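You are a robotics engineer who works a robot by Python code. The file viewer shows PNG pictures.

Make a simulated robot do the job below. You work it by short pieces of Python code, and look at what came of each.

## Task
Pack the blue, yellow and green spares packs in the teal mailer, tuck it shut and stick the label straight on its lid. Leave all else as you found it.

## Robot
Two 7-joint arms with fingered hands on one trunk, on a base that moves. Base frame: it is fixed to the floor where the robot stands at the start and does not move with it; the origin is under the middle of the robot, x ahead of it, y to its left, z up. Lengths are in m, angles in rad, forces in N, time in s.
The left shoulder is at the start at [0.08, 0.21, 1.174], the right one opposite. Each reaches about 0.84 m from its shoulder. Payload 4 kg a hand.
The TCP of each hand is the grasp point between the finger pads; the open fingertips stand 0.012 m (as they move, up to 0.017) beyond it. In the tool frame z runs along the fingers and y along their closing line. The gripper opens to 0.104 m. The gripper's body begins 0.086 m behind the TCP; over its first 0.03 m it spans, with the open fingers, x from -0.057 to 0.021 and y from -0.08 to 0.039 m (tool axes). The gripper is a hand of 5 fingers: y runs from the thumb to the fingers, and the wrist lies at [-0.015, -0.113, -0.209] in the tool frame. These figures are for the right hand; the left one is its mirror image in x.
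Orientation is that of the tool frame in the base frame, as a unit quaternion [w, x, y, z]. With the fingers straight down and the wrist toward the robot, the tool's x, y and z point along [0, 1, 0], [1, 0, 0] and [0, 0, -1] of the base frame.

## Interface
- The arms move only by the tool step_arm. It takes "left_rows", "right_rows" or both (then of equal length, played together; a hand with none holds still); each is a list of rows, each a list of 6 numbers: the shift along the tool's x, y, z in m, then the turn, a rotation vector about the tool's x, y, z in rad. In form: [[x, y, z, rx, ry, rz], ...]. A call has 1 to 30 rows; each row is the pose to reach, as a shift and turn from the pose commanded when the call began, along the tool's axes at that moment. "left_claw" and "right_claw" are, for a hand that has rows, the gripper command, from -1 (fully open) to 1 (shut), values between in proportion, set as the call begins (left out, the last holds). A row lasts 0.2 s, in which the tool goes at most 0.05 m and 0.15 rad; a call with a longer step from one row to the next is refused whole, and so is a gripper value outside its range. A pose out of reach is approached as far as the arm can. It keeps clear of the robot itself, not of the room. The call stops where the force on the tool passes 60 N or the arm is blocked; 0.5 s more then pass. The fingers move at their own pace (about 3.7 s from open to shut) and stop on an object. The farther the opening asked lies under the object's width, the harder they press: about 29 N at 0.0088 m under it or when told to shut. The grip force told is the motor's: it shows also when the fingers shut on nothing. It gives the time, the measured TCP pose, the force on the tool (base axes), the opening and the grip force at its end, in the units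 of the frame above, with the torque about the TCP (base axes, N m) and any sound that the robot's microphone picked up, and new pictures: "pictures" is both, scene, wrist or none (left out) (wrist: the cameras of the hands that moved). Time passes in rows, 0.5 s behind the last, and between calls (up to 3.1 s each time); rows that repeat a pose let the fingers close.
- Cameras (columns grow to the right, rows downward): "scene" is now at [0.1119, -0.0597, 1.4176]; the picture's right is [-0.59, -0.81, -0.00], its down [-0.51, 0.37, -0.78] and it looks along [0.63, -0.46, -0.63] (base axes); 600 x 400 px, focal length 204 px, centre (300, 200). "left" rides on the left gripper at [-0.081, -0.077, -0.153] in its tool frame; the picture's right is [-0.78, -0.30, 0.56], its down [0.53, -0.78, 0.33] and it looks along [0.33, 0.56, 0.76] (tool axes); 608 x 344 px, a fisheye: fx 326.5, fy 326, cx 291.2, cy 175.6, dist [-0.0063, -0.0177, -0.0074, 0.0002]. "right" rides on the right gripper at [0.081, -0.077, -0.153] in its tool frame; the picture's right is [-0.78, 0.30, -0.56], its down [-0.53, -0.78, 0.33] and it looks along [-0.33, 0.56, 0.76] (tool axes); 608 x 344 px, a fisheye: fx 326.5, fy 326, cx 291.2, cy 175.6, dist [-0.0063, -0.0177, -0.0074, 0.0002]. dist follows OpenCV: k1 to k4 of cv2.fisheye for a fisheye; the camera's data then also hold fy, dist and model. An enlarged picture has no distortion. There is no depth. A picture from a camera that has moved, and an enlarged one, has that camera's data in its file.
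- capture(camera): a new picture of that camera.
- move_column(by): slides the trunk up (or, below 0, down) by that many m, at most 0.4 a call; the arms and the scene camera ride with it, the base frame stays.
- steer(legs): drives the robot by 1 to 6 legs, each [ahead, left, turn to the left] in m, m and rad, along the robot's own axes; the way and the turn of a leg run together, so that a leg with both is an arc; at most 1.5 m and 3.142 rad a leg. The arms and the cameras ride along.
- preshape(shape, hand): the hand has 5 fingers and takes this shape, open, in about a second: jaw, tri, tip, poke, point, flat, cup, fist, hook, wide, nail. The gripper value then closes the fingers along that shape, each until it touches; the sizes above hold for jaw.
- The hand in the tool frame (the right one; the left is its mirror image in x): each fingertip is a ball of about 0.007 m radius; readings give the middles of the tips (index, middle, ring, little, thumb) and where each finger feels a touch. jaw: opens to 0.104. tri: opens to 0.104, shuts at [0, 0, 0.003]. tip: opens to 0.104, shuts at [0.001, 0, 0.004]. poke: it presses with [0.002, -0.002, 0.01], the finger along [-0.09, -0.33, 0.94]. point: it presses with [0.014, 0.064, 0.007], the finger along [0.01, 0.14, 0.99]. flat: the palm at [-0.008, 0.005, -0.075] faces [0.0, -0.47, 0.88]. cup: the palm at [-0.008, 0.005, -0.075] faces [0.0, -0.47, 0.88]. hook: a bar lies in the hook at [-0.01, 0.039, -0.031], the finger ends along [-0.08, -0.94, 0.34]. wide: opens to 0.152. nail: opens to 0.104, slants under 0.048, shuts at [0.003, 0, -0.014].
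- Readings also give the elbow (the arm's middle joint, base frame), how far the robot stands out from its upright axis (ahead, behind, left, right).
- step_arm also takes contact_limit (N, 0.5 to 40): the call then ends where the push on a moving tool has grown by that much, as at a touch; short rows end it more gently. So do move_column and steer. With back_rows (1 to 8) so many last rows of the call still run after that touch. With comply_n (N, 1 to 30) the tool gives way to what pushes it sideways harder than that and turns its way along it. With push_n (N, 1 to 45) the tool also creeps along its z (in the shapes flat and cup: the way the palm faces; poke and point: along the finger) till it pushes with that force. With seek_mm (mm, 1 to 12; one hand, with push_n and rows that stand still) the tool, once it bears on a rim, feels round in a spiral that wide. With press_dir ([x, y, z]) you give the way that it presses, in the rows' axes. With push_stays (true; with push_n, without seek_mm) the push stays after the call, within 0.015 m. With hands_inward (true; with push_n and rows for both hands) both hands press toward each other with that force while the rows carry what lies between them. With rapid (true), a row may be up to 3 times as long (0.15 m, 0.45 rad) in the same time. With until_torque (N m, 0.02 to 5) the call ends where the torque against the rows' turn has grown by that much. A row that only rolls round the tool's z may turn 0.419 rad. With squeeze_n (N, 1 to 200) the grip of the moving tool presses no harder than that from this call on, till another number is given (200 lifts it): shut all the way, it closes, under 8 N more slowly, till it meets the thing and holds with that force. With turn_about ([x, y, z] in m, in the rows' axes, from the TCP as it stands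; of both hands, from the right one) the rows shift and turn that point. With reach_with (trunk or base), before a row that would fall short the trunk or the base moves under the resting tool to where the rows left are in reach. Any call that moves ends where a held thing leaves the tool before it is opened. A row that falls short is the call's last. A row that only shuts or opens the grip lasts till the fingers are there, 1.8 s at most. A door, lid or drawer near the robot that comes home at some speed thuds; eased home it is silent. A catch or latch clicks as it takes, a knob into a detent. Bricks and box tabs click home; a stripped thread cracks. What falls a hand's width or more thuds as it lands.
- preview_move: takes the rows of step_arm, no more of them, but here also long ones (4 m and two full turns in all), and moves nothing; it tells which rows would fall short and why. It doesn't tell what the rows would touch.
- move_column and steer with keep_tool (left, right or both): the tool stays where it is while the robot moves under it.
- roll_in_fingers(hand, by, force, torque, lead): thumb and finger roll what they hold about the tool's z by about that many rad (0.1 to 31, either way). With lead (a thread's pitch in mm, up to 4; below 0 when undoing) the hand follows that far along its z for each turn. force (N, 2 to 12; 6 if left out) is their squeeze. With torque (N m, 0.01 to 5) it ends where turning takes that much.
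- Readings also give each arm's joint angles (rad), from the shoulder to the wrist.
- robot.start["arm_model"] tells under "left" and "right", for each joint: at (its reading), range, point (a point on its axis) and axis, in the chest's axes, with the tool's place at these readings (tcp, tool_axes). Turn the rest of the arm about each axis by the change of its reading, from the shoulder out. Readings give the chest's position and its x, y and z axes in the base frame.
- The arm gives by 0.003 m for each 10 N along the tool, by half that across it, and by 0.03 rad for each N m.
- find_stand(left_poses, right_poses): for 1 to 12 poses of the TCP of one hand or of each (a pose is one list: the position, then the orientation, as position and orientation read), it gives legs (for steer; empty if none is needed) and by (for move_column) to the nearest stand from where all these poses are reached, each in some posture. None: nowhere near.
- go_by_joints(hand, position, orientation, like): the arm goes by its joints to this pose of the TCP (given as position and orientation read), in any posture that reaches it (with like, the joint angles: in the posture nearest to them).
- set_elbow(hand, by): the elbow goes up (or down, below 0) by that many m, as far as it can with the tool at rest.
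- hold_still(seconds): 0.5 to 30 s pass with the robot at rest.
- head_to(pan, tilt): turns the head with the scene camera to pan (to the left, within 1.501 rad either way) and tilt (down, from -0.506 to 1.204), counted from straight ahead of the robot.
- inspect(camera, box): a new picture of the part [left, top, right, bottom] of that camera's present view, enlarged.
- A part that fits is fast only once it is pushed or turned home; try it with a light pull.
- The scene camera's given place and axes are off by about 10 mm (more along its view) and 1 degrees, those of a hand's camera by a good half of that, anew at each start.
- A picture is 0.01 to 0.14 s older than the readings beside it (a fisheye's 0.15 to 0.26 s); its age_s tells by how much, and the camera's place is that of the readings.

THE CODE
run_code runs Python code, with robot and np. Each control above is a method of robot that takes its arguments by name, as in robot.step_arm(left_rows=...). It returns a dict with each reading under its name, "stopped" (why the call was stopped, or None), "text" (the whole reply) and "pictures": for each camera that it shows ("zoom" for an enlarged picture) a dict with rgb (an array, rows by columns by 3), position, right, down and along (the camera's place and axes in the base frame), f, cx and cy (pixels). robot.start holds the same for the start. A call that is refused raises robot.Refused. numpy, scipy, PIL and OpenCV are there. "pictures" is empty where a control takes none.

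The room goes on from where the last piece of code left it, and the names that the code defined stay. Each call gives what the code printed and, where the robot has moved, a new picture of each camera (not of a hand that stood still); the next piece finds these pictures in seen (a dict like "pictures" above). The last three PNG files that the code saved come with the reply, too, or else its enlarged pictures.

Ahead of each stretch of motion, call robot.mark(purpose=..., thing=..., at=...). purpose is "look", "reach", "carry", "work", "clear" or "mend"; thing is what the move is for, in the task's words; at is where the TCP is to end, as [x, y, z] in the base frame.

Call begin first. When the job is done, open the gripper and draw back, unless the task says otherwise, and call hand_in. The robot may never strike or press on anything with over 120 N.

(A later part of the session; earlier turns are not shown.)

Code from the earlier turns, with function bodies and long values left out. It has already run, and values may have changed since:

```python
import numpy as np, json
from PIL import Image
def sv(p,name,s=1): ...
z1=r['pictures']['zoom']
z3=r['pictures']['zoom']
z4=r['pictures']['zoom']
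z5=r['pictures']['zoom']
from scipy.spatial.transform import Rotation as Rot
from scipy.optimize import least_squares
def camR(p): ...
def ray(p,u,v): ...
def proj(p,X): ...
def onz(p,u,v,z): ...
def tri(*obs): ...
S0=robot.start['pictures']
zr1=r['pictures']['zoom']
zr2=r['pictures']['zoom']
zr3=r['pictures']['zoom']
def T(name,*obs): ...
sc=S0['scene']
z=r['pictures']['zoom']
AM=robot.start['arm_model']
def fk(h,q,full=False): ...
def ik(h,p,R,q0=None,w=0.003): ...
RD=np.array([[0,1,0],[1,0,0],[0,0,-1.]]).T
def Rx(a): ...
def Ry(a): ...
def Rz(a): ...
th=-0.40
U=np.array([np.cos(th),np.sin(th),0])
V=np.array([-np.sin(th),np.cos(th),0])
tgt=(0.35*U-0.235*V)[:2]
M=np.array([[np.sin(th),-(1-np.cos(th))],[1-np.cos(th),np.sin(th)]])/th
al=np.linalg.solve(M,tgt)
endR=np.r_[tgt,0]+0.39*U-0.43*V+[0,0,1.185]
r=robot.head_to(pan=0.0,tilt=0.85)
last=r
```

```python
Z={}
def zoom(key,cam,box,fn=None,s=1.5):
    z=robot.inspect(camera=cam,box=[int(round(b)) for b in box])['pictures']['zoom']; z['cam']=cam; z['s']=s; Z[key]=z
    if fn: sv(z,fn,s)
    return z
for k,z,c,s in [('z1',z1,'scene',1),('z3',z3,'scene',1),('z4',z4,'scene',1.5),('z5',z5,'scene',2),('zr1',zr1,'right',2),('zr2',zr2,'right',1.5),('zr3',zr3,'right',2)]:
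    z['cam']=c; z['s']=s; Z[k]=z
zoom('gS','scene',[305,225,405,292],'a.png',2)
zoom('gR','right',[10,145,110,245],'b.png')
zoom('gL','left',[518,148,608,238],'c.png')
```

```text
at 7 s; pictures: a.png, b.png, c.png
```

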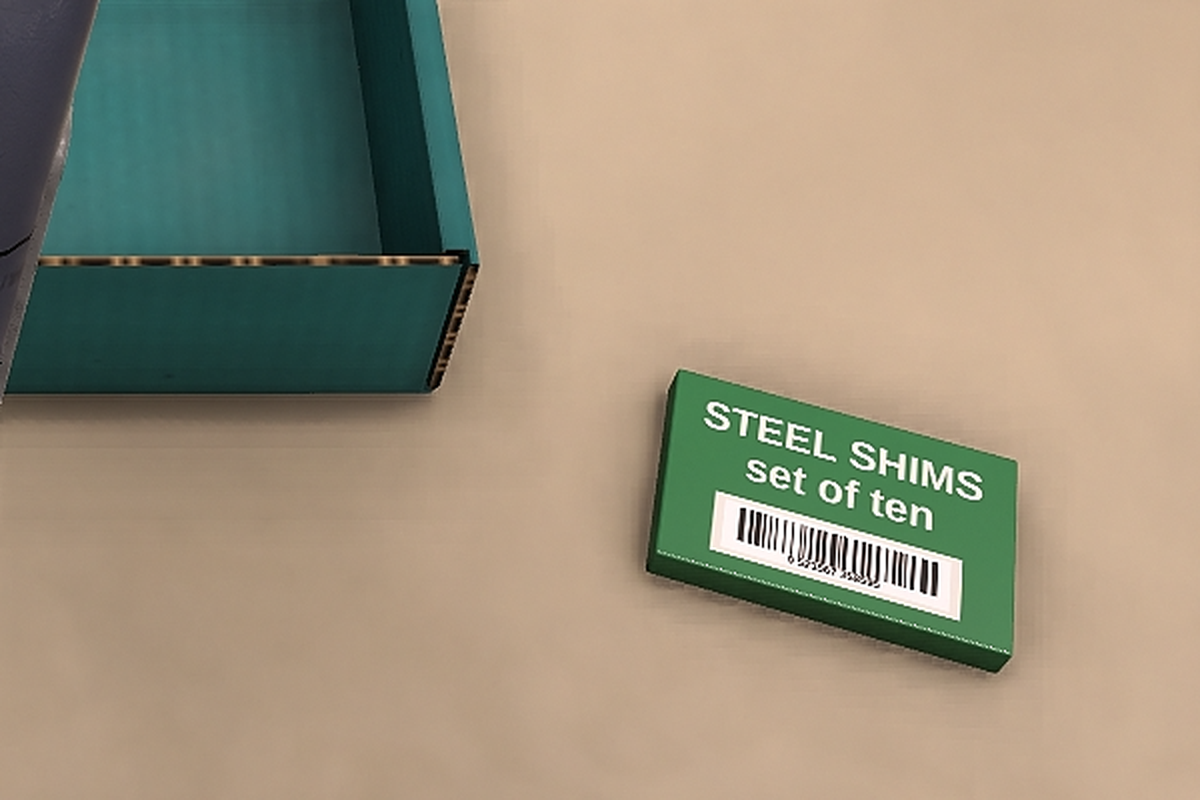

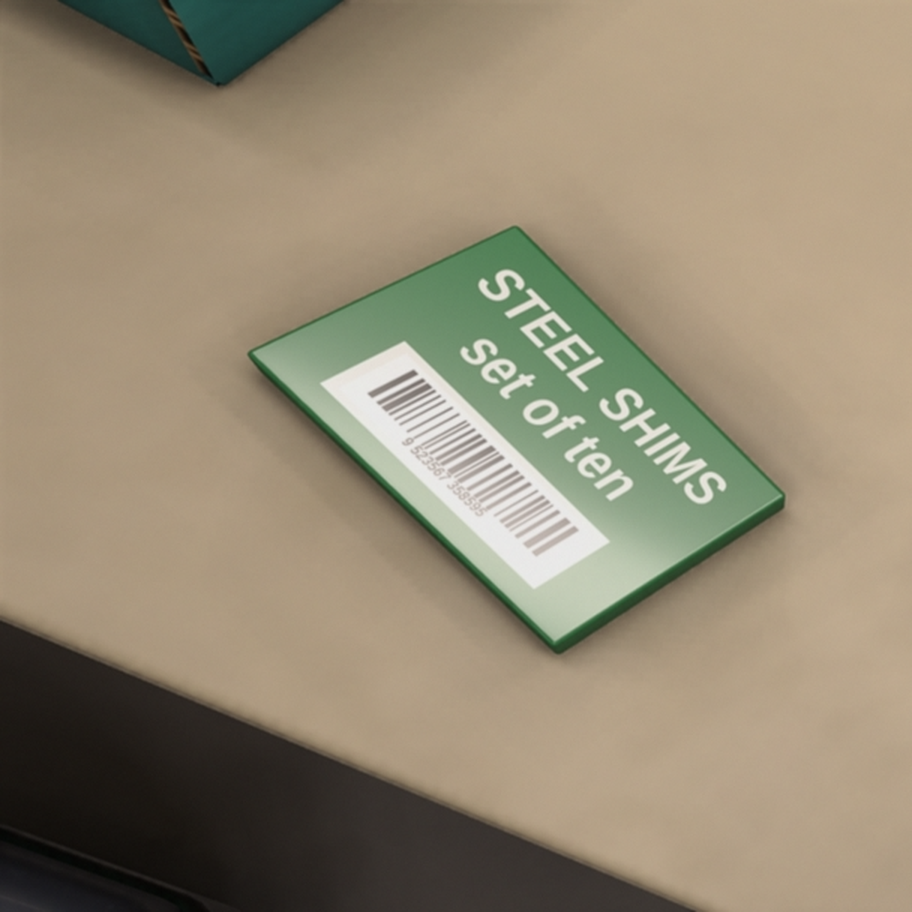

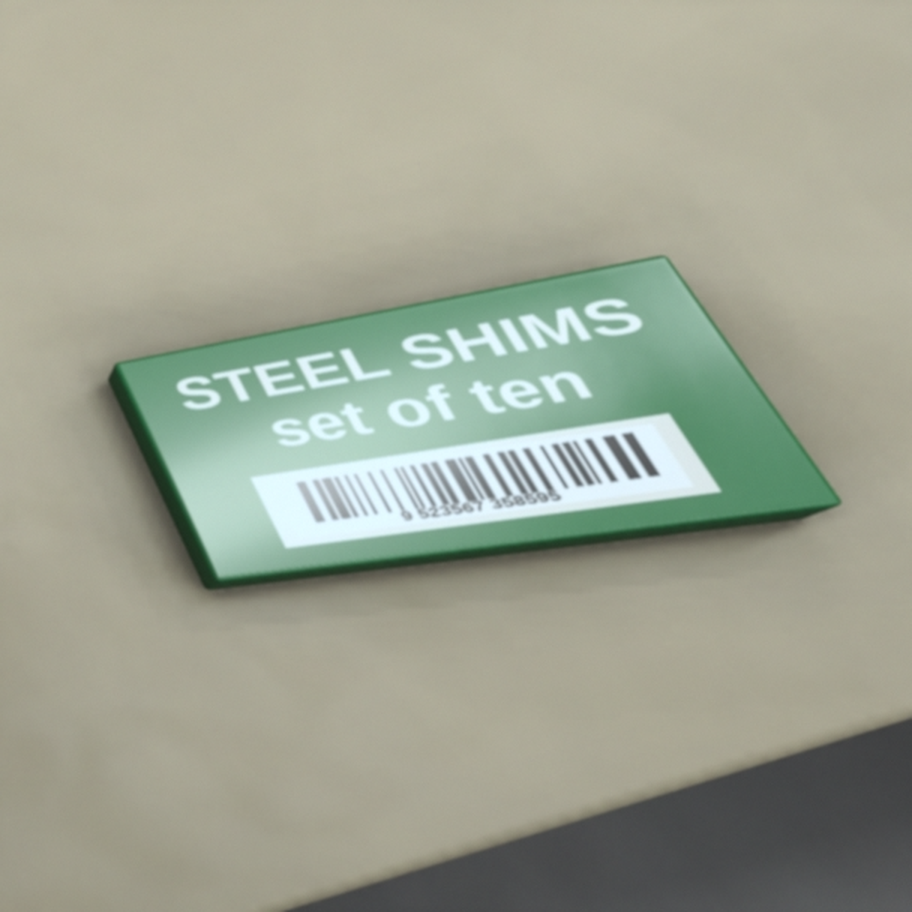

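```python
zoom('bS','scene',[305,150,405,217],'a.png',2)
zoom('bR','right',[120,0,230,110],'b.png')
zoom('bL','left',[430,0,510,70],'c.png')
```

```text
at 7 s; pictures: a.png, b.png, c.png
```

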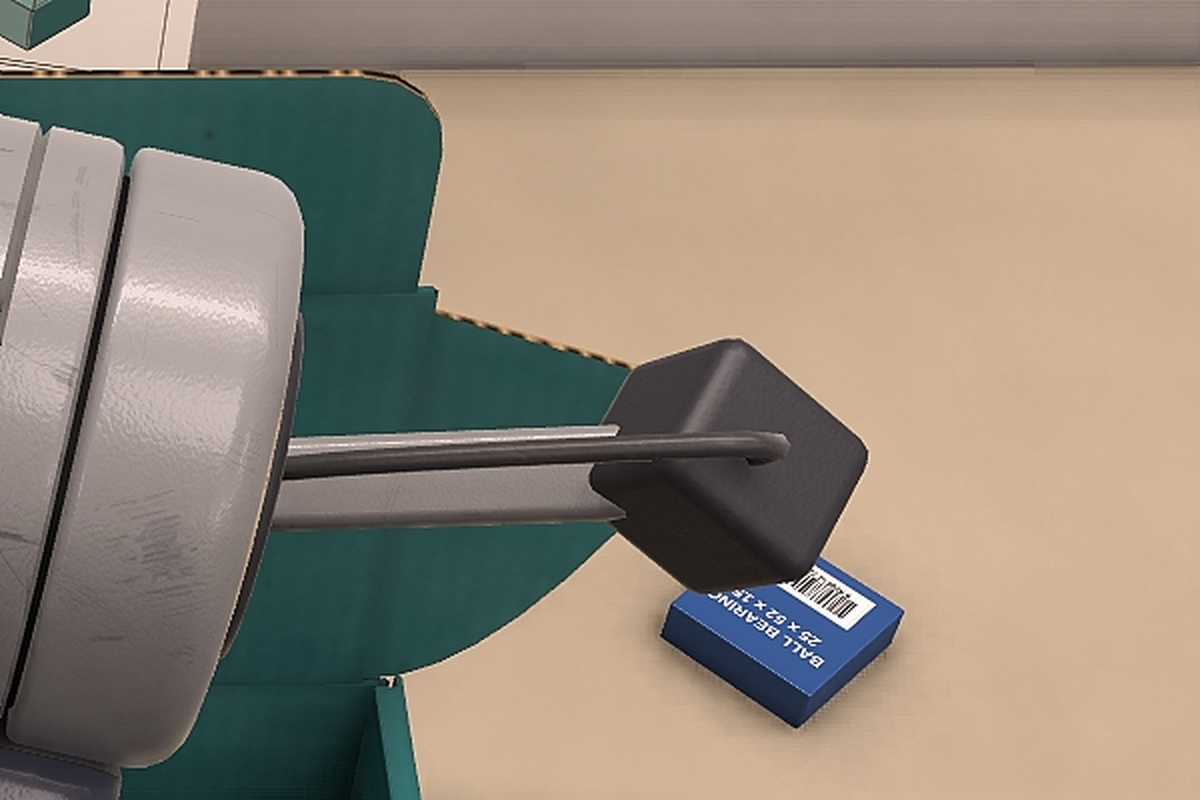

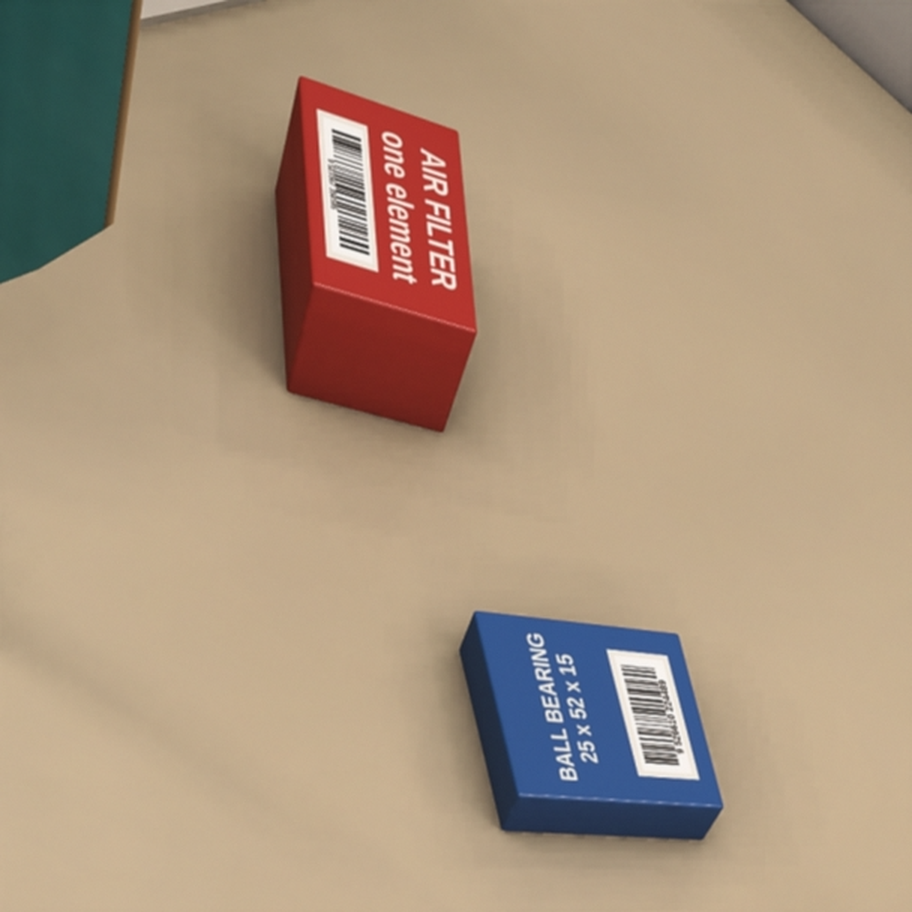

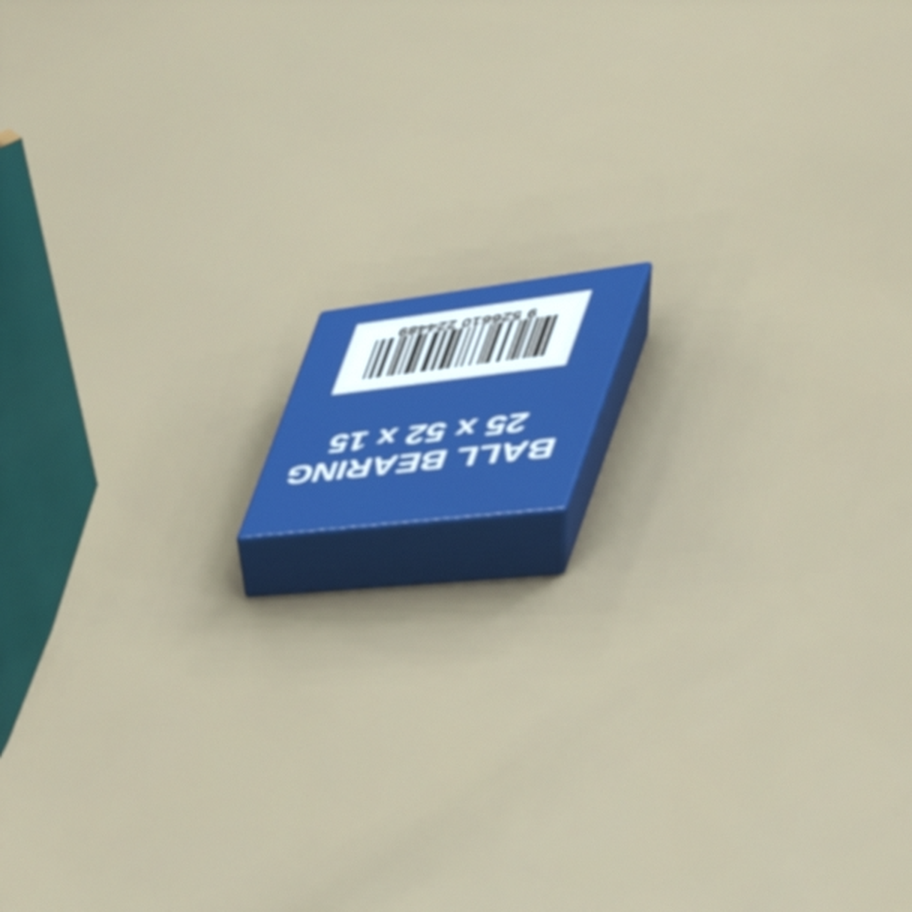

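```python
zoom('yS','scene',[115,198,215,265],'a.png',2)
zoom('xR','right',[0,0,140,140],'b.png',2)
zoom('xL','left',[250,65,500,315],'c.png',2)
```

```text
at 7 s; pictures: a.png, b.png, c.png
```

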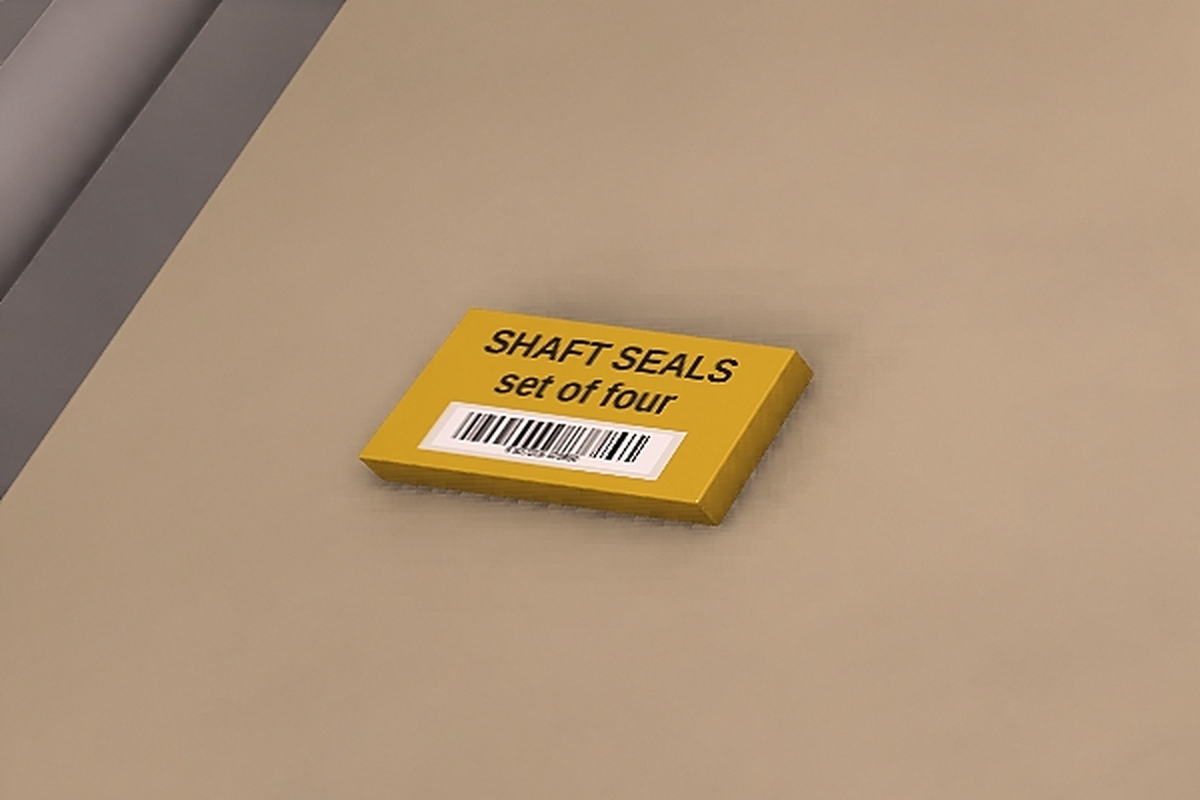

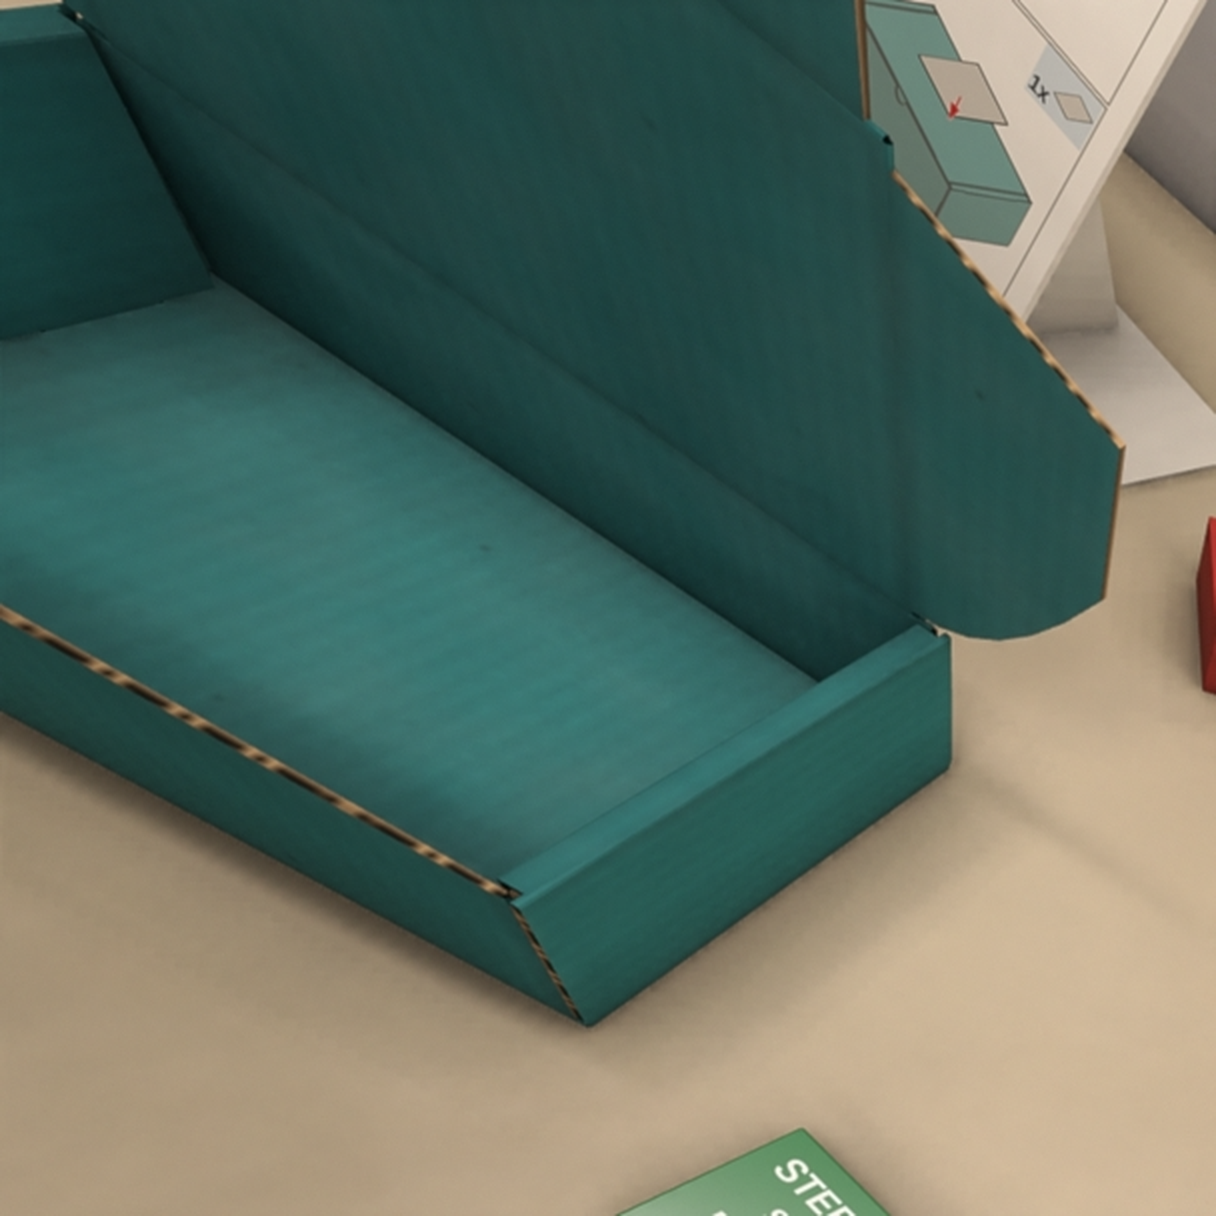

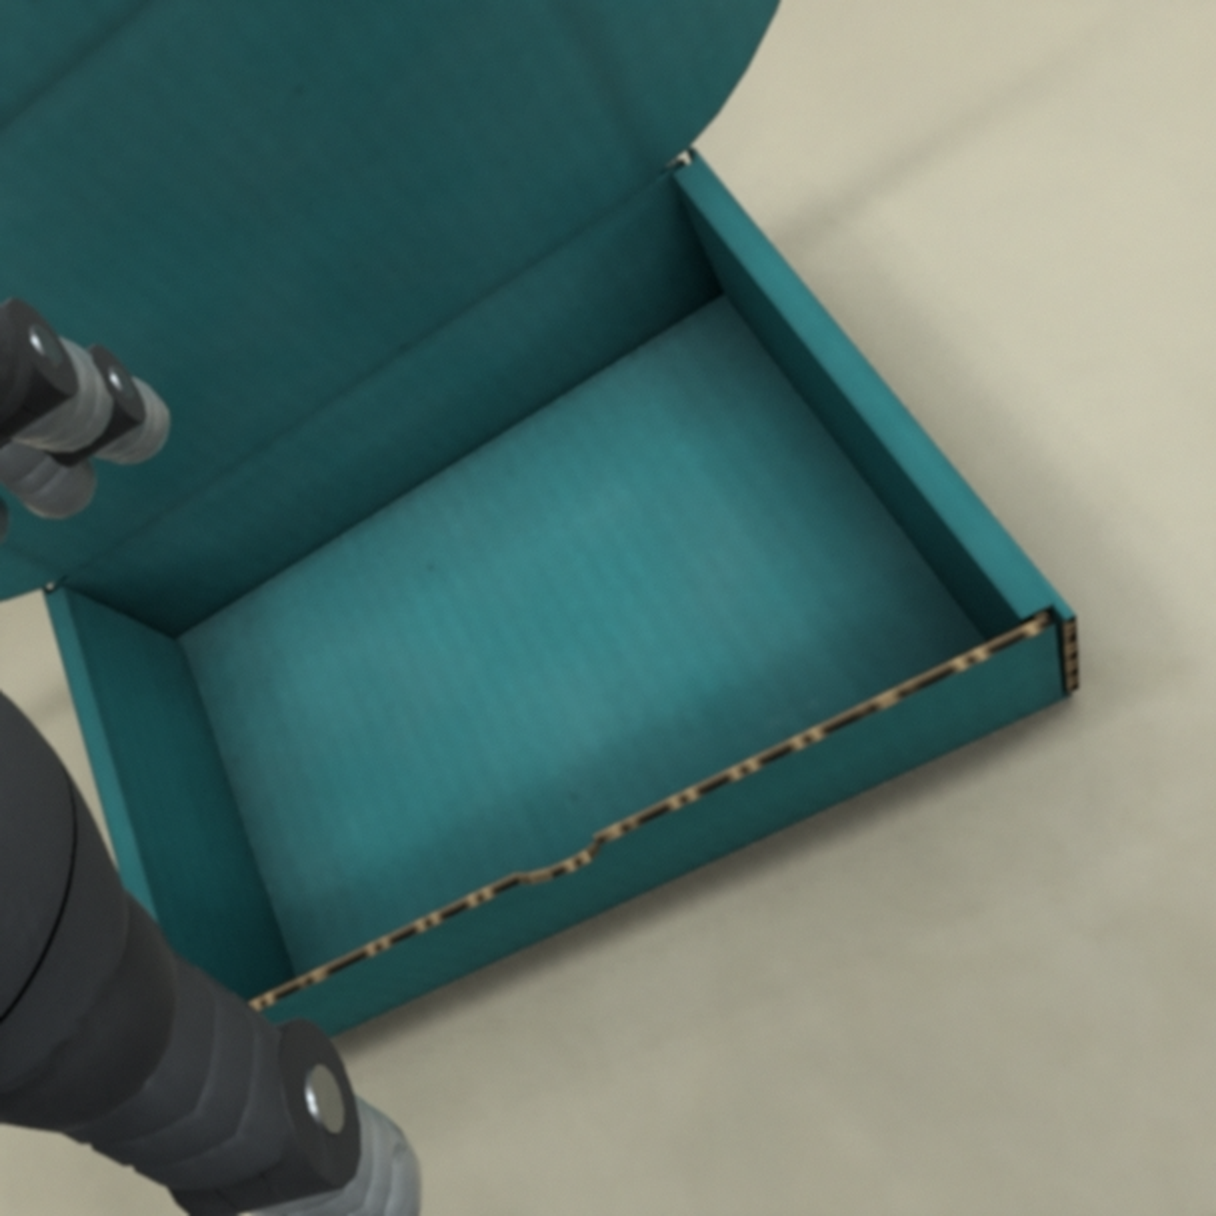

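```python
zoom('dS','scene',[145,143,220,193],'a.png',2)
zoom('sS','scene',[215,108,335,192],'b.png',2)
zoom('lL','left',[80,0,300,200],'c.png',2)
```

```text
at 7 s; pictures: a.png, b.png, c.png
```

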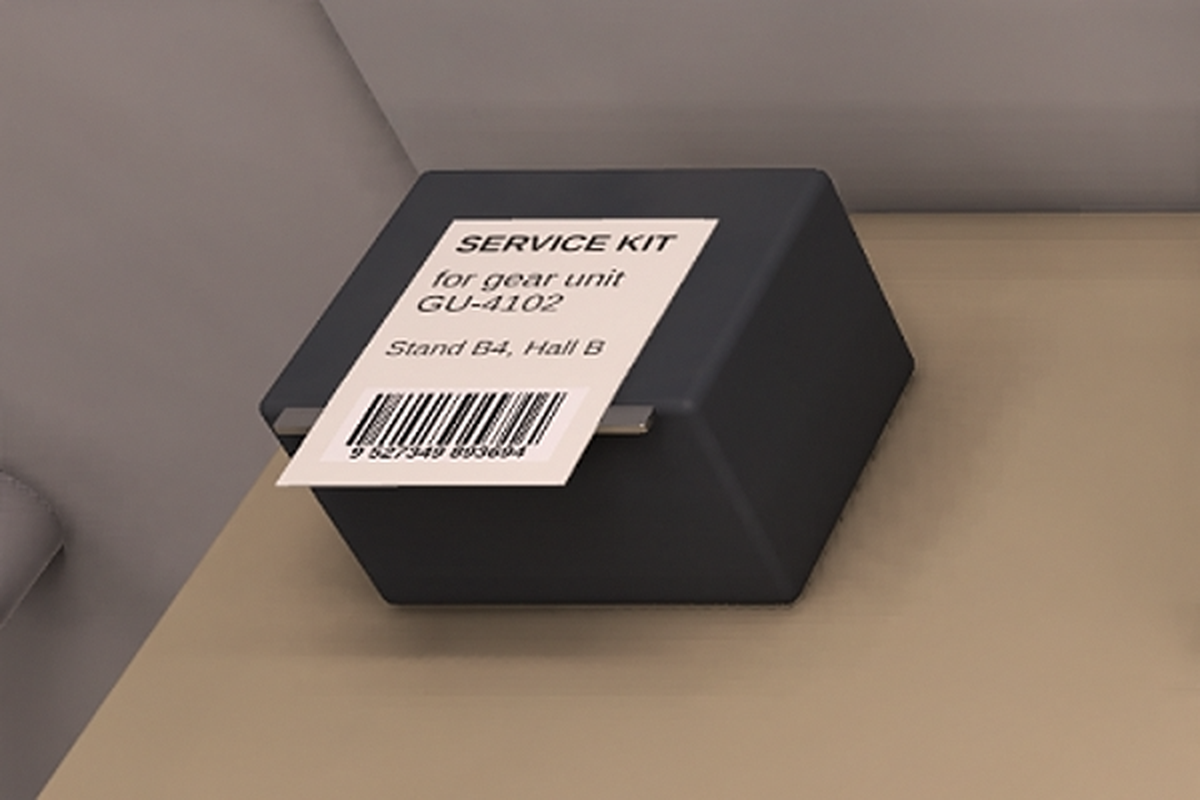

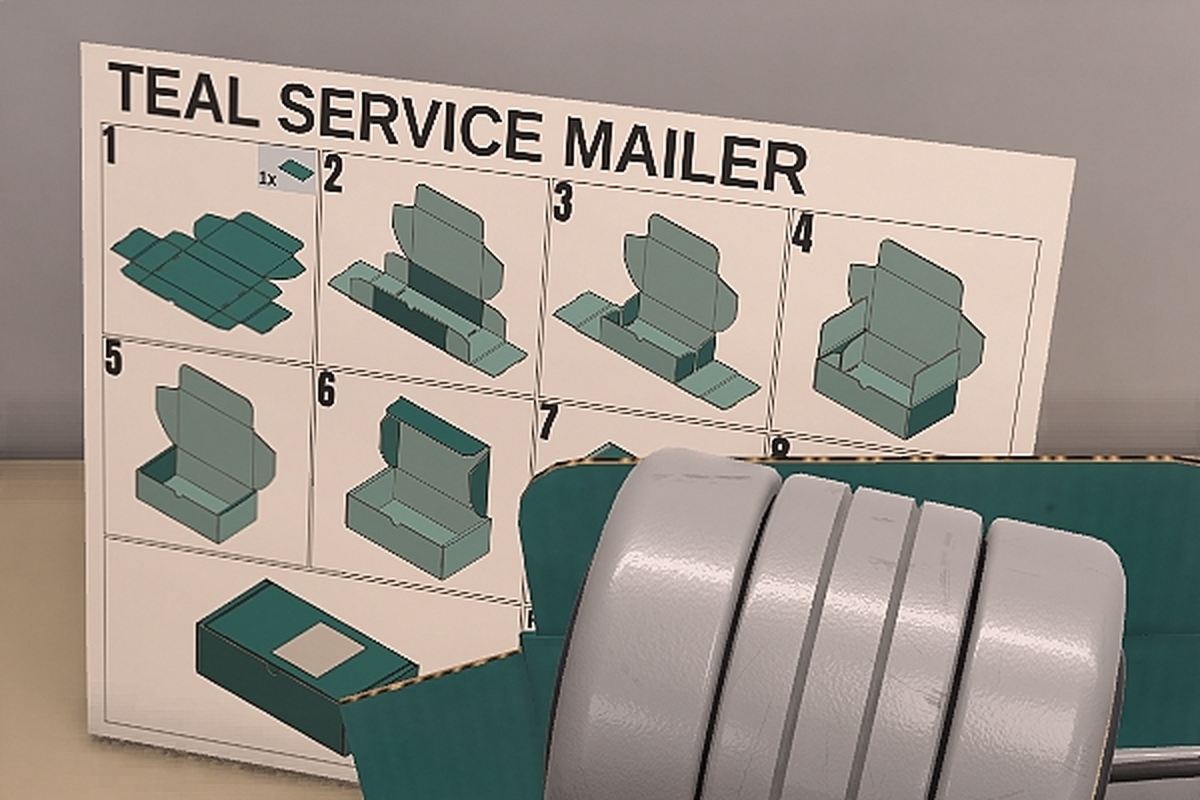

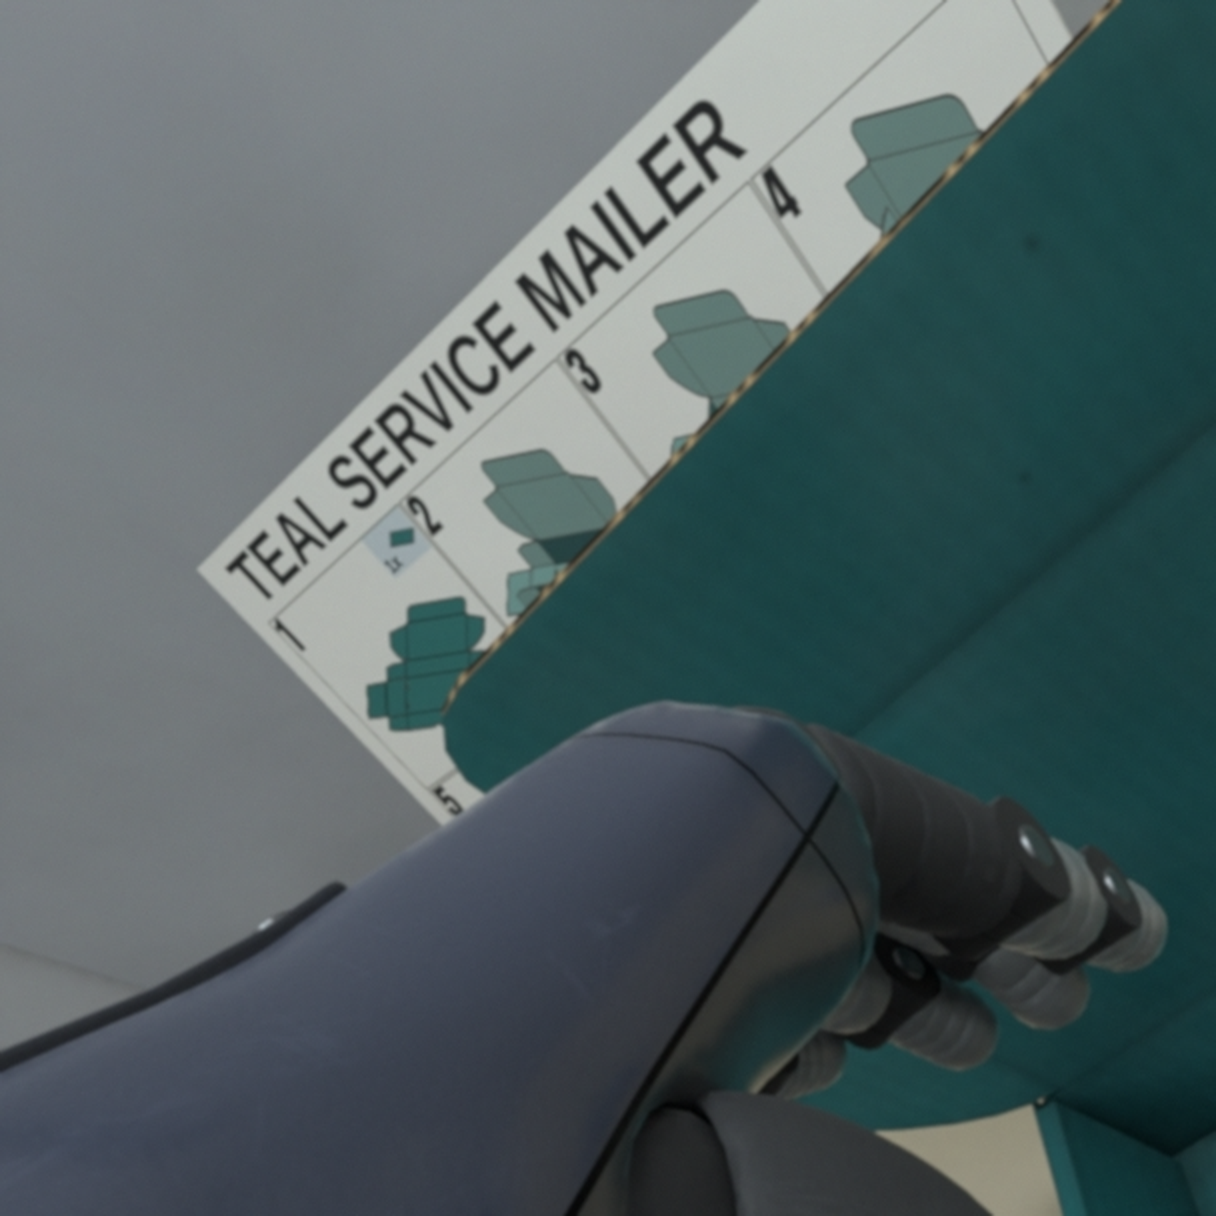

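```python
TW=np.array([U,V,[0,0,1]]).T   # table frame -> base
OBS={
'g1':[('gS',679,370),('gR',516,227),('gL',118,364)],
'g2':[('gS',1018,461),('gR',783,494),('gL',666,257),('z5',1150,640),('zr2',488,472)],
'g3':[('gS',1012,654),('gR',556,642),('gL',840,502),('z5',1172,700),('zr2',383,581)],
'g4':[('gS',655,550),('gR',249,354),('gL',218,580)],
'g3b':[('gS',997,673),('gR',559,654),('zr2',342,581),('z5',1168,719)],
'gl1':[('gS',717,491),('gR',406,341),('gL',250,477)],
'gl2':[('gS',963,560),('gR',610,541),('gL',670,413),('zr2',406,487)],
'gl3':[('gS',959,620),('gR',534,589),('gL',721,491),('zr2',372,519)],
'gl4':[('gS',710,549),('gR',320,384),('gL',286,548)],
'b1':[('bS',670,607),('bR',476,612),('bL',239,538)],
'b2':[('bS',810,696),('bR',519,796),('bL',567,507)],
'b3':[('bS',904,611),('bR',722,806),('bL',651,263)],
'b4':[('bR',678,634),('bL',321,312),('z5',915,384)],
'b2b':[('bS',797,728),('bR',502,830),('bL',565,573)],
'b1b':[('bS',661,636),('bR',460,651),('bL',246,597)],
'FRt':[('gS',478,265),('xR',522,909),('xL',1076,617)],
'FRb':[('gS',437,391),('xR',588,1026),('xL',1077,693),('gR',220,86),('z5',870,668)],
'FRti':[('gS',443,251),('xR',505,881),('xL',1021,616)],
'BRt':[('bS',401,677),('xR',949,636),('xL',694,149)],
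'BRti':[('bS',376,689),('xR',921,624),('xL',675,174)],
'BLin':[('xR',213,272),('xL',176,638),('zr1',620,565)],
'BLt':[('xR',62,5),('xL',43,588),('zr1',808,337),('z5',364,463),('lL',1034,1102)],
'FLb':[('z5',420,735),('zr1',208,738)],
'FLt':[('z5',417,615),('zr1',412,515)],
'fspot':[('xR',485,548),('xL',431,566),('z5',567,575)],
'lspot':[('xL',298,90),('zr3',479,772),('z5',597,238)],
'spot1':[('z5',684,67),('zr3',712,645),('lL',1032,243),('bS',209,134),('sS',1050,508)],
'spot2':[('z5',626,133),('zr3',591,636),('lL',1025,478)],
'lidL':[('z5',369,192),('zr3',379,405),('sS',521,632)],
'lidR':[('z5',787,154),('zr3',652,827),('bS',437,289),('xR',889,143)],
'wL':[('z5',251,260),('zr3',241,340),('sS',340,703)],
'wR':[('z5',890,198),('zr3',651,967),('xR',1121,447)],
'wR0':[('z5',787,167),('zr3',636,837),('xR',893,176),('bS',436,315)],
'wR2':[('z5',877,297),('xR',1104,598),('bR',108,226)],
'shTL':[('z1',42,41),('zr3',385,23),('sS',80,42),('lL',196,569)],
'y1':[('yS',471,308),('z3',225,292)],'y2':[('yS',795,349),('z3',343,287)],'y3':[('yS',699,502),('z3',330,322)],'y4':[('yS',360,458),('z3',205,330)],
'y3b':[('yS',719,526),('z3',333,333)],
'L1':[('dS',454,219),('z4',288,178)],'L2':[('dS',719,219),('z4',543,153)],'L3':[('dS',565,485),('z4',486,318)],'L4':[('dS',276,485),('z4',207,347)],
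'd3b':[('dS',796,603),('z4',647,475)],'d4b':[('dS',388,603),('z4',247,517)],
}
ONTABLE=['g3b','b2b','b1b','FRb','FLb','y3b','d3b','d4b']
LEVEL=[['g1','g2','g3','g4','gl1','gl2','gl3','gl4'],['b1','b2','b3','b4'],['y1','y2','y3','y4'],['FRt','BRt','BLt','FLt','FRti','BRti']]
CI={'scene':0,'left':1,'right':2}; CAL=np.zeros((3,6))
OLD={'z1','z3','z4','z5','zr1','zr2','zr3'}
def cal(p,cam=None,C=None,b=None):
    cam=cam or p['cam']; c=(CAL if C is None else C)[CI[cam]]
    R=camR(p); q=dict(p); pos=np.array(p['position'])+R@c[:3]; R=R@Rot.from_rotvec(c[3:]).as_matrix()
    if b is not None:
        Rb=Rot.from_rotvec([0,0,b[2]]).as_matrix(); pos=Rb@pos+[b[0],b[1],0]; R=Rb@R
    pos=TW.T@pos; R=TW.T@R
    q.update(position=pos,right=R[:,0],down=R[:,1],along=R[:,2]); return q
KNOWN=[]; ZT=None
def BA():
    global CAL,PT,ztab
    names=list(OBS); 
    X0=np.array([tri(*[(cal(Z[k]),u/Z[k]['s'],v/Z[k]['s']) for k,u,v in OBS[n]])[0] for n in names])
    keys=sorted({k for n in names for k,_,_ in OBS[n]}|{k[0] for k in KNOWN})
    by={k:[(i,u,v) for i,n in enumerate(names) for kk,u,v in OBS[n] if kk==k] for k in keys}
    def f(x,show=False):
        C=x[:18].reshape(3,6); b=x[18:21]; zt=x[21]; X=x[22:].reshape(-1,3); res=[]
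        for k in keys:
            p=cal(Z[k],C=C,b=b if k in OLD else None); R=camR(p); s=Z[k]['s']
            lst=[(X[i],u,v,names[i]) for i,u,v in by[k]]+[(np.array(Xk),u,v,'known') for kk,u,v,Xk in KNOWN if kk==k]
            for Xi,u,v,n in lst:
                d=np.array([(u/s-p['cx'])/p['f'],(v/s-p['cy'])/p['f'],1]); d/=np.linalg.norm(d)
                c=(Xi-p['position'])@R; L=np.linalg.norm(c); e=(c/L-d); res+=list(e/(0.0015 if n!='known' else 0.0012/L))
                if show and np.linalg.norm(e)*L>0.0015: print('res',n,k,round(np.linalg.norm(e)*L*1000,1))
        res+=list((C/np.array([[.007,.007,.012,.012,.012,.012],[.004,.004,.007,.007,.007,.007],[.004,.004,.007,.007,.007,.007]])).ravel())
        res+=list(b/np.array([.002,.002,.003]))
        res+=[(X[names.index(n),2]-zt)/0.001 for n in ONTABLE]
        if ZT: res.append((zt-ZT)/0.0007)
        for g in LEVEL:
            zz=np.array([X[names.index(n),2] for n in g]); res+=list((zz-zz.mean())/0.001)
        return np.array(res)
    s=least_squares(f,np.r_[CAL.ravel(),0,0,0,0.86,X0.ravel()],loss='soft_l1',max_nfev=25,x_scale=0.01)
    f(s.x,True); CAL=s.x[:18].reshape(3,6); PT=dict(zip(names,s.x[22:].reshape(-1,3))); ztab=s.x[21]
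    print(CAL,s.x[18:22],s.cost)
BA()
for n,x in PT.items(): print(n,x)
```

```text
res b4 z5 1.5
res FLt z5 2.1
res lspot z5 39.3
res BLin zr1 1.8
res lspot zr3 3.5
[[ 0.0001 -0.003   0.0068  0.0015  0.0007  0.0114]
 [-0.0035  0.0024  0.011  -0.009  -0.0023  0.    ]
 [-0.0011  0.0037 -0.0027  0.0064 -0.0016 -0.0063]] [-0.0038  0.0017  0.0002  0.8746] 56.82248352861765
g1 [ 0.7831 -0.4372  0.8869]
g2 [ 0.7554 -0.5221  0.887 ]
g3 [ 0.7042 -0.5055  0.887 ]
g4 [ 0.7316 -0.4202  0.887 ]
g3b [ 0.7037 -0.5055  0.8746]
gl1 [ 0.7483 -0.4395  0.8871]
gl2 [ 0.7285 -0.4999  0.8873]
gl3 [ 0.7127 -0.4946  0.8873]
gl4 [ 0.7322 -0.4343  0.8872]
b1 [ 1.0241 -0.4837  0.8891]
b2 [ 0.9827 -0.521   0.8895]
b3 [ 1.0197 -0.5619  0.8893]
b4 [ 1.0614 -0.5249  0.8891]
b2b [ 0.9813 -0.5204  0.8742]
b1b [ 1.0227 -0.4832  0.8739]
FRt [ 0.7827 -0.3714  0.9484]
FRb [ 0.7827 -0.3706  0.8756]
FRti [ 0.7878 -0.3631  0.9481]
BRt [ 0.9444 -0.3727  0.9484]
BRti [ 0.941  -0.3648  0.9483]
BLin [ 0.9419 -0.1313  0.8797]
BLt [ 0.9476 -0.1222  0.9486]
FLb [ 0.7867 -0.1211  0.8744]
FLt [ 0.7867 -0.1204  0.9489]
fspot [ 0.912  -0.2337  0.8762]
lspot [ 0.9496 -0.2984  1.0543]
spot1 [ 0.9436 -0.2994  1.1548]
spot2 [ 0.9438 -0.2702  1.1233]
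lidL [ 0.947  -0.1342  1.1042]
lidR [ 0.9443 -0.361   1.104 ]
wL [ 0.9462 -0.0704  1.0747]
wR [ 0.9429 -0.4246  1.0743]
wR0 [ 0.9436 -0.3619  1.097 ]
wR2 [ 0.9431 -0.4248  1.0167]
shTL [1.2874 0.0822 1.1382]
y1 [0.92   0.316  0.8884]
y2 [0.9027 0.2068 0.8882]
y3 [0.8487 0.2136 0.8884]
y4 [0.8649 0.3233 0.8882]
y3b [0.8488 0.2145 0.8747]
L1 [1.2506 0.3478 0.95  ]
L2 [1.2497 0.2711 0.9499]
L3 [1.136  0.2726 0.9485]
L4 [1.1367 0.3494 0.9488]
d3b [1.1685 0.2515 0.8746]
d4b [1.1706 0.3703 0.8747]
at 7 s; pictures: none, as the robot has not moved
```

```python
from scipy.interpolate import PchipInterpolator, CubicSpline
from scipy.spatial.transform import Slerp, RotationSpline
OBS['lspot']=OBS['lspot'][:2]
def O(k,u,v,z): return onz(cal(Z[k]),u/Z[k]['s'],v/Z[k]['s'],z)
def TR(*obs): return tri(*[(cal(Z[k]),u/Z[k]['s'],v/Z[k]['s']) for k,u,v in obs])
print('red',O('bR',288,391,ztab),O('bR',443,432,ztab),O('bR',276,190,ztab))
def q2R(q): return Rot.from_quat([q[1],q[2],q[3],q[0]]).as_matrix()
def R2q(R): x=Rot.from_matrix(R).as_quat(); return [float(x[3]),float(x[0]),float(x[1]),float(x[2])]
def pose(h,r=None):
    r=r or last; return TW.T@np.array(r[h+'_position']),TW.T@q2R(r[h+'_orientation'])
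def tips(h,r=None):
    r=r or last; p,R=pose(h,r); return p+np.array(r[h+'_fingertips'])@R.T
def claw(w,full=0.104): return float(np.clip(1-2*w/full,-1,1))
def dense(start,wps,N=400):
    ps=np.array([start[0]]+[np.array(w[0],float) for w in wps]); Rs=Rot.from_matrix([start[1]]+[w[1] for w in wps])
    d=np.maximum(np.linalg.norm(np.diff(ps,axis=0),axis=1),(Rs[:-1].inv()*Rs[1:]).magnitude()/3)+1e-5
    s=np.r_[0,np.cumsum(d)]; t=np.linspace(0,s[-1],N)
    P=PchipInterpolator(s,ps)(t); Rr=Slerp(s,Rs)(np.clip(t,0,s[-1]))
    c=np.r_[0,np.cumsum(np.maximum(np.linalg.norm(np.diff(P,axis=0),axis=1),(Rr[:-1].inv()*Rr[1:]).magnitude()/3)+1e-9)]
    return P,Rr,c
def prof(n):
    v=np.ones(n)
    if n>=3: v[0]=0.5; v[-1]=0.4
    if n>=6: v[0]=0.4; v[1]=0.8; v[-2]=0.7; v[-1]=0.3
    return np.cumsum(v)/v.sum()
def sample(D,n):
    P,Rr,c=D; s=np.clip(prof(n)*c[-1],0,c[-1])
    return list(zip(np.array([np.interp(s,c,P[:,i]) for i in range(3)]).T,Slerp(c,Rr)(s).as_matrix()))
def torows(start,seq):
    p0,R0=start
    return [[float(x) for x in np.r_[R0.T@(p-p0),Rot.from_matrix(R0.T@R).as_rotvec()]] for p,R in seq]
CMD={}
def st(h,r=None):
    r=r or last; p,R=pose(h,r)
    print(h,'p',p,'z',R[:,2].round(3),'y',R[:,1].round(3),'F',(TW.T@r[h+'_ft_force']).round(1),'w',r[h+'_gripper_width'],'grip',r[h+'_finger_force'],'q',r[h+'_joint angles'],'elb',(TW.T@r[h+'_elbow']).round(2))
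STD=('t:','left_','right_','trunk tr','robot x','stands out','chest ','head pan')
def extra(r):
    for l in r['text'].split('\n'):
        if not l.startswith(STD) or 'touch' in l or 'mean' in l: print('  >>',l)
def plan(step=0.04,usecmd=False,nmin=1,**w):
    S={h:(CMD[h] if usecmd and h in CMD else pose(h)) for h in w}
    D={h:dense(S[h],w[h]) for h in w}; L=max(d[2][-1] for d in D.values()); n=nmin
    while np.diff(np.r_[0,prof(n)]).max()*L>step: n+=1
    return S,{h:sample(D[h],n) for h in w}
def play(S,Q,pre=False,quiet=False,**kw):
    global last
    a={h+'_rows':torows(S[h],Q[h]) for h in Q}
    if pre:
        r=robot.preview_move(**a); print(len(next(iter(Q.values()))),'rows;',r['text']); return r
    r=robot.step_arm(**a,**kw); last=r
    for h in Q:
        CMD[h]=Q[h][-1] if not r['stopped'] else pose(h)
        if not quiet: st(h)
    if r['stopped']: print('STOPPED',r['stopped'])
    extra(r); return r
def go(left=None,right=None,step=0.04,usecmd=False,nmin=1,pre=False,**kw):
    w={h:x for h,x in (('left',left),('right',right)) if x is not None}
    S,Q=plan(step,usecmd,nmin,**w); return play(S,Q,pre,**kw)
def mark(p,t,at): robot.mark(purpose=p,thing=t,at=[float(x) for x in TW@np.array(at,float)])
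cb=np.mean([PT[k] for k in ('b1','b2','b3','b4')],0); cy_=np.mean([PT[k] for k in ('y1','y2','y3','y4')],0); cg=np.mean([PT[k] for k in ('g1','g2','g3','g4')],0)
Rb=Rz(42)@RD; Ryl=Rz(-8.4)@RD; Rg=Rz(-17.9)@RD
pb=cb+0.008*Rb[:,0]; py=cy_-0.004*Ryl[:,0]
pb[2]=0.945; py[2]=0.945
st('left'); st('right')
WL=[([0.80,0.05,1.07],Rz(-4)@RD),(py,Ryl)]; WR=[([0.95,-0.58,1.06],Rz(28)@RD),(pb,Rb)]
r=go(left=WL,right=WR,pre=True)
```

```text
red [ 1.0596 -0.4107  0.8746] [ 1.0817 -0.4432  0.8746] [ 1.1165 -0.3712  0.8746]
left p [ 0.7749 -0.2499  1.1253] z [-0.003  0.002 -1.   ] y [ 1.     0.003 -0.003] F [ 0.2 -0.5 -1. ] w 0.1037 grip 0.0 q [-0.946, 0.768, 0.257, 1.902, -0.651, -2.011, 0.234] elb [ 0.54 -0.19  1.07]
right p [ 0.74   -0.6612  1.1852] z [-0.003  0.002 -1.   ] y [ 1.     0.004 -0.003] F [-0.4 -0.5 -0.4] w 0.1037 grip 0.0 q [1.267, 1.031, -0.471, 1.883, 1.044, -2.014, -0.038] elb [ 0.5  -0.68  1.12]
17 rows; every row is in reach
left fingertips at the last pose, as now bent (base frame): [[0.963, -0.138, 0.942], [0.972, -0.124, 0.941], [0.982, -0.11, 0.945], [0.987, -0.096, 0.964], [0.866, -0.072, 0.943]]
right fingertips at the last pose, as now bent (base frame): [[0.788, -0.849, 0.943], [0.795, -0.864, 0.942], [0.8, -0.88, 0.946], [0.803, -0.895, 0.965], [0.68, -0.892, 0.944]]
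at 7 s; pictures: scene
```

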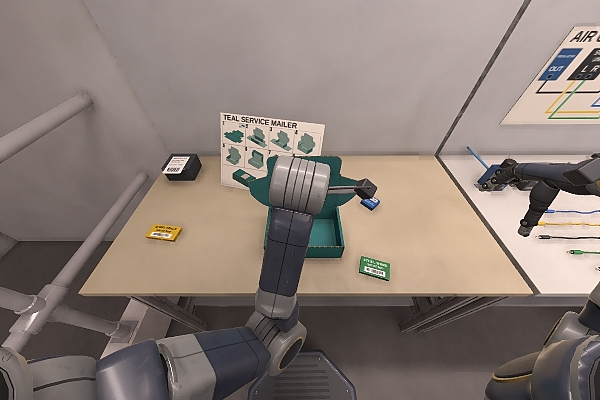

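```python
mark('reach','blue spares pack (right hand) and yellow spares pack (left hand)',pb)
r=go(left=WL,right=WR,left_claw=claw(0.074),right_claw=claw(0.074))
for h in ('left','right'): print(h,r[h+'_fingertips'])
def zoomat(key,cam,X,half,fn=None,s=1.5):
    p=robot.capture(camera=cam)['pictures'][cam]; u,v=proj(cal(p,cam),np.array(X,float))[0]
    H,W=p['rgb'].shape[:2]; hx=half*(1.5 if cam=='scene' else 1)
    u=np.clip(u,hx,W-hx); v=np.clip(v,half,H-half)
    z=zoom(key,cam,[u-hx,v-half,u+hx,v+half],fn,s); z['r']=last; return z
from PIL import ImageDraw
def overlay(key,fn,pts=(),lines=(),balls=()):
    z=Z[key]; s=z['s']; p=cal(z); im=Image.fromarray(z['rgb']); im=im.resize((int(im.width*s),int(im.height*s)),Image.LANCZOS); d=ImageDraw.Draw(im)
    for X in pts:
        u,v=proj(p,np.array(X))[0]*s; d.line([u-6,v,u+6,v],fill='red'); d.line([u,v-6,u,v+6],fill='red')
    for L in lines: d.line([tuple(x) for x in proj(p,np.array(L))*s],fill='yellow')
    for X in balls:
        n=X-p['position']; n/=np.linalg.norm(n); a=np.cross(n,[0.3,0.5,0.1]); a/=np.linalg.norm(a); b=np.cross(n,a); t=np.linspace(0,2*np.pi,25)[:,None]
        d.line([tuple(x) for x in proj(p,X+0.007*(np.cos(t)*a+np.sin(t)*b))*s],fill='magenta')
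    im.save(fn)
zoomat('b2R','right',cb+[0,0,0.03],130); overlay('b2R','a.png',[PT[k] for k in ('b1','b2','b3','b4','b1b','b2b')],balls=tips('right'))
zoomat('y2L','left',cy_+[0,0,0.03],140); overlay('y2L','b.png',[PT[k] for k in ('y1','y2','y3','y4','y3b')],balls=tips('left'))
zoomat('x2S','scene',[0.92,-0.3,0.98],60,s=2); overlay('x2S','c.png',[PT[k] for k in ('FRt','FLt','BLt','BRt','lidL','lidR','wL','wR')],balls=tips('right'))
```

```text
left p [0.8837 0.2623 0.9455] z [ 0.  0. -1.] y [ 0.99  -0.144  0.   ] F [-0.7 -0.2 -1. ] w 0.0758 grip 0.1 q [0.319, 0.862, 0.838, 1.117, -0.005, -1.499, -1.182] elb [0.64 0.03 1.09]
right p [ 1.0165 -0.5187  0.9454] z [-0.004 -0.001 -1.   ] y [ 0.743  0.669 -0.004] F [ 0.1 -0.2 -0.1] w 0.0757 grip 0.0 q [0.564, 1.068, -0.805, 0.688, 1.185, -1.159, -0.923] elb [ 0.64 -0.59  1.14]
  >> left joints allow a turn about the tool's z of: [1.047, -2.618]
  >> right joints allow a turn about the tool's z of: [2.269, -0.349]
left [[-0.0063, 0.0443, 0.0043], [0.011, 0.0441, 0.0043], [0.0266, 0.0449, 0.0004], [0.042, 0.0453, -0.0129], [0.0007, -0.0452, 0.0031]]
right [[0.0064, 0.0443, 0.004], [-0.0108, 0.0443, 0.0036], [-0.0269, 0.045, 0.0007], [-0.0421, 0.0448, -0.0133], [-0.0005, -0.0446, 0.0033]]
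at 11 s; pictures: scene, right, left, a.png, b.png, c.png
```

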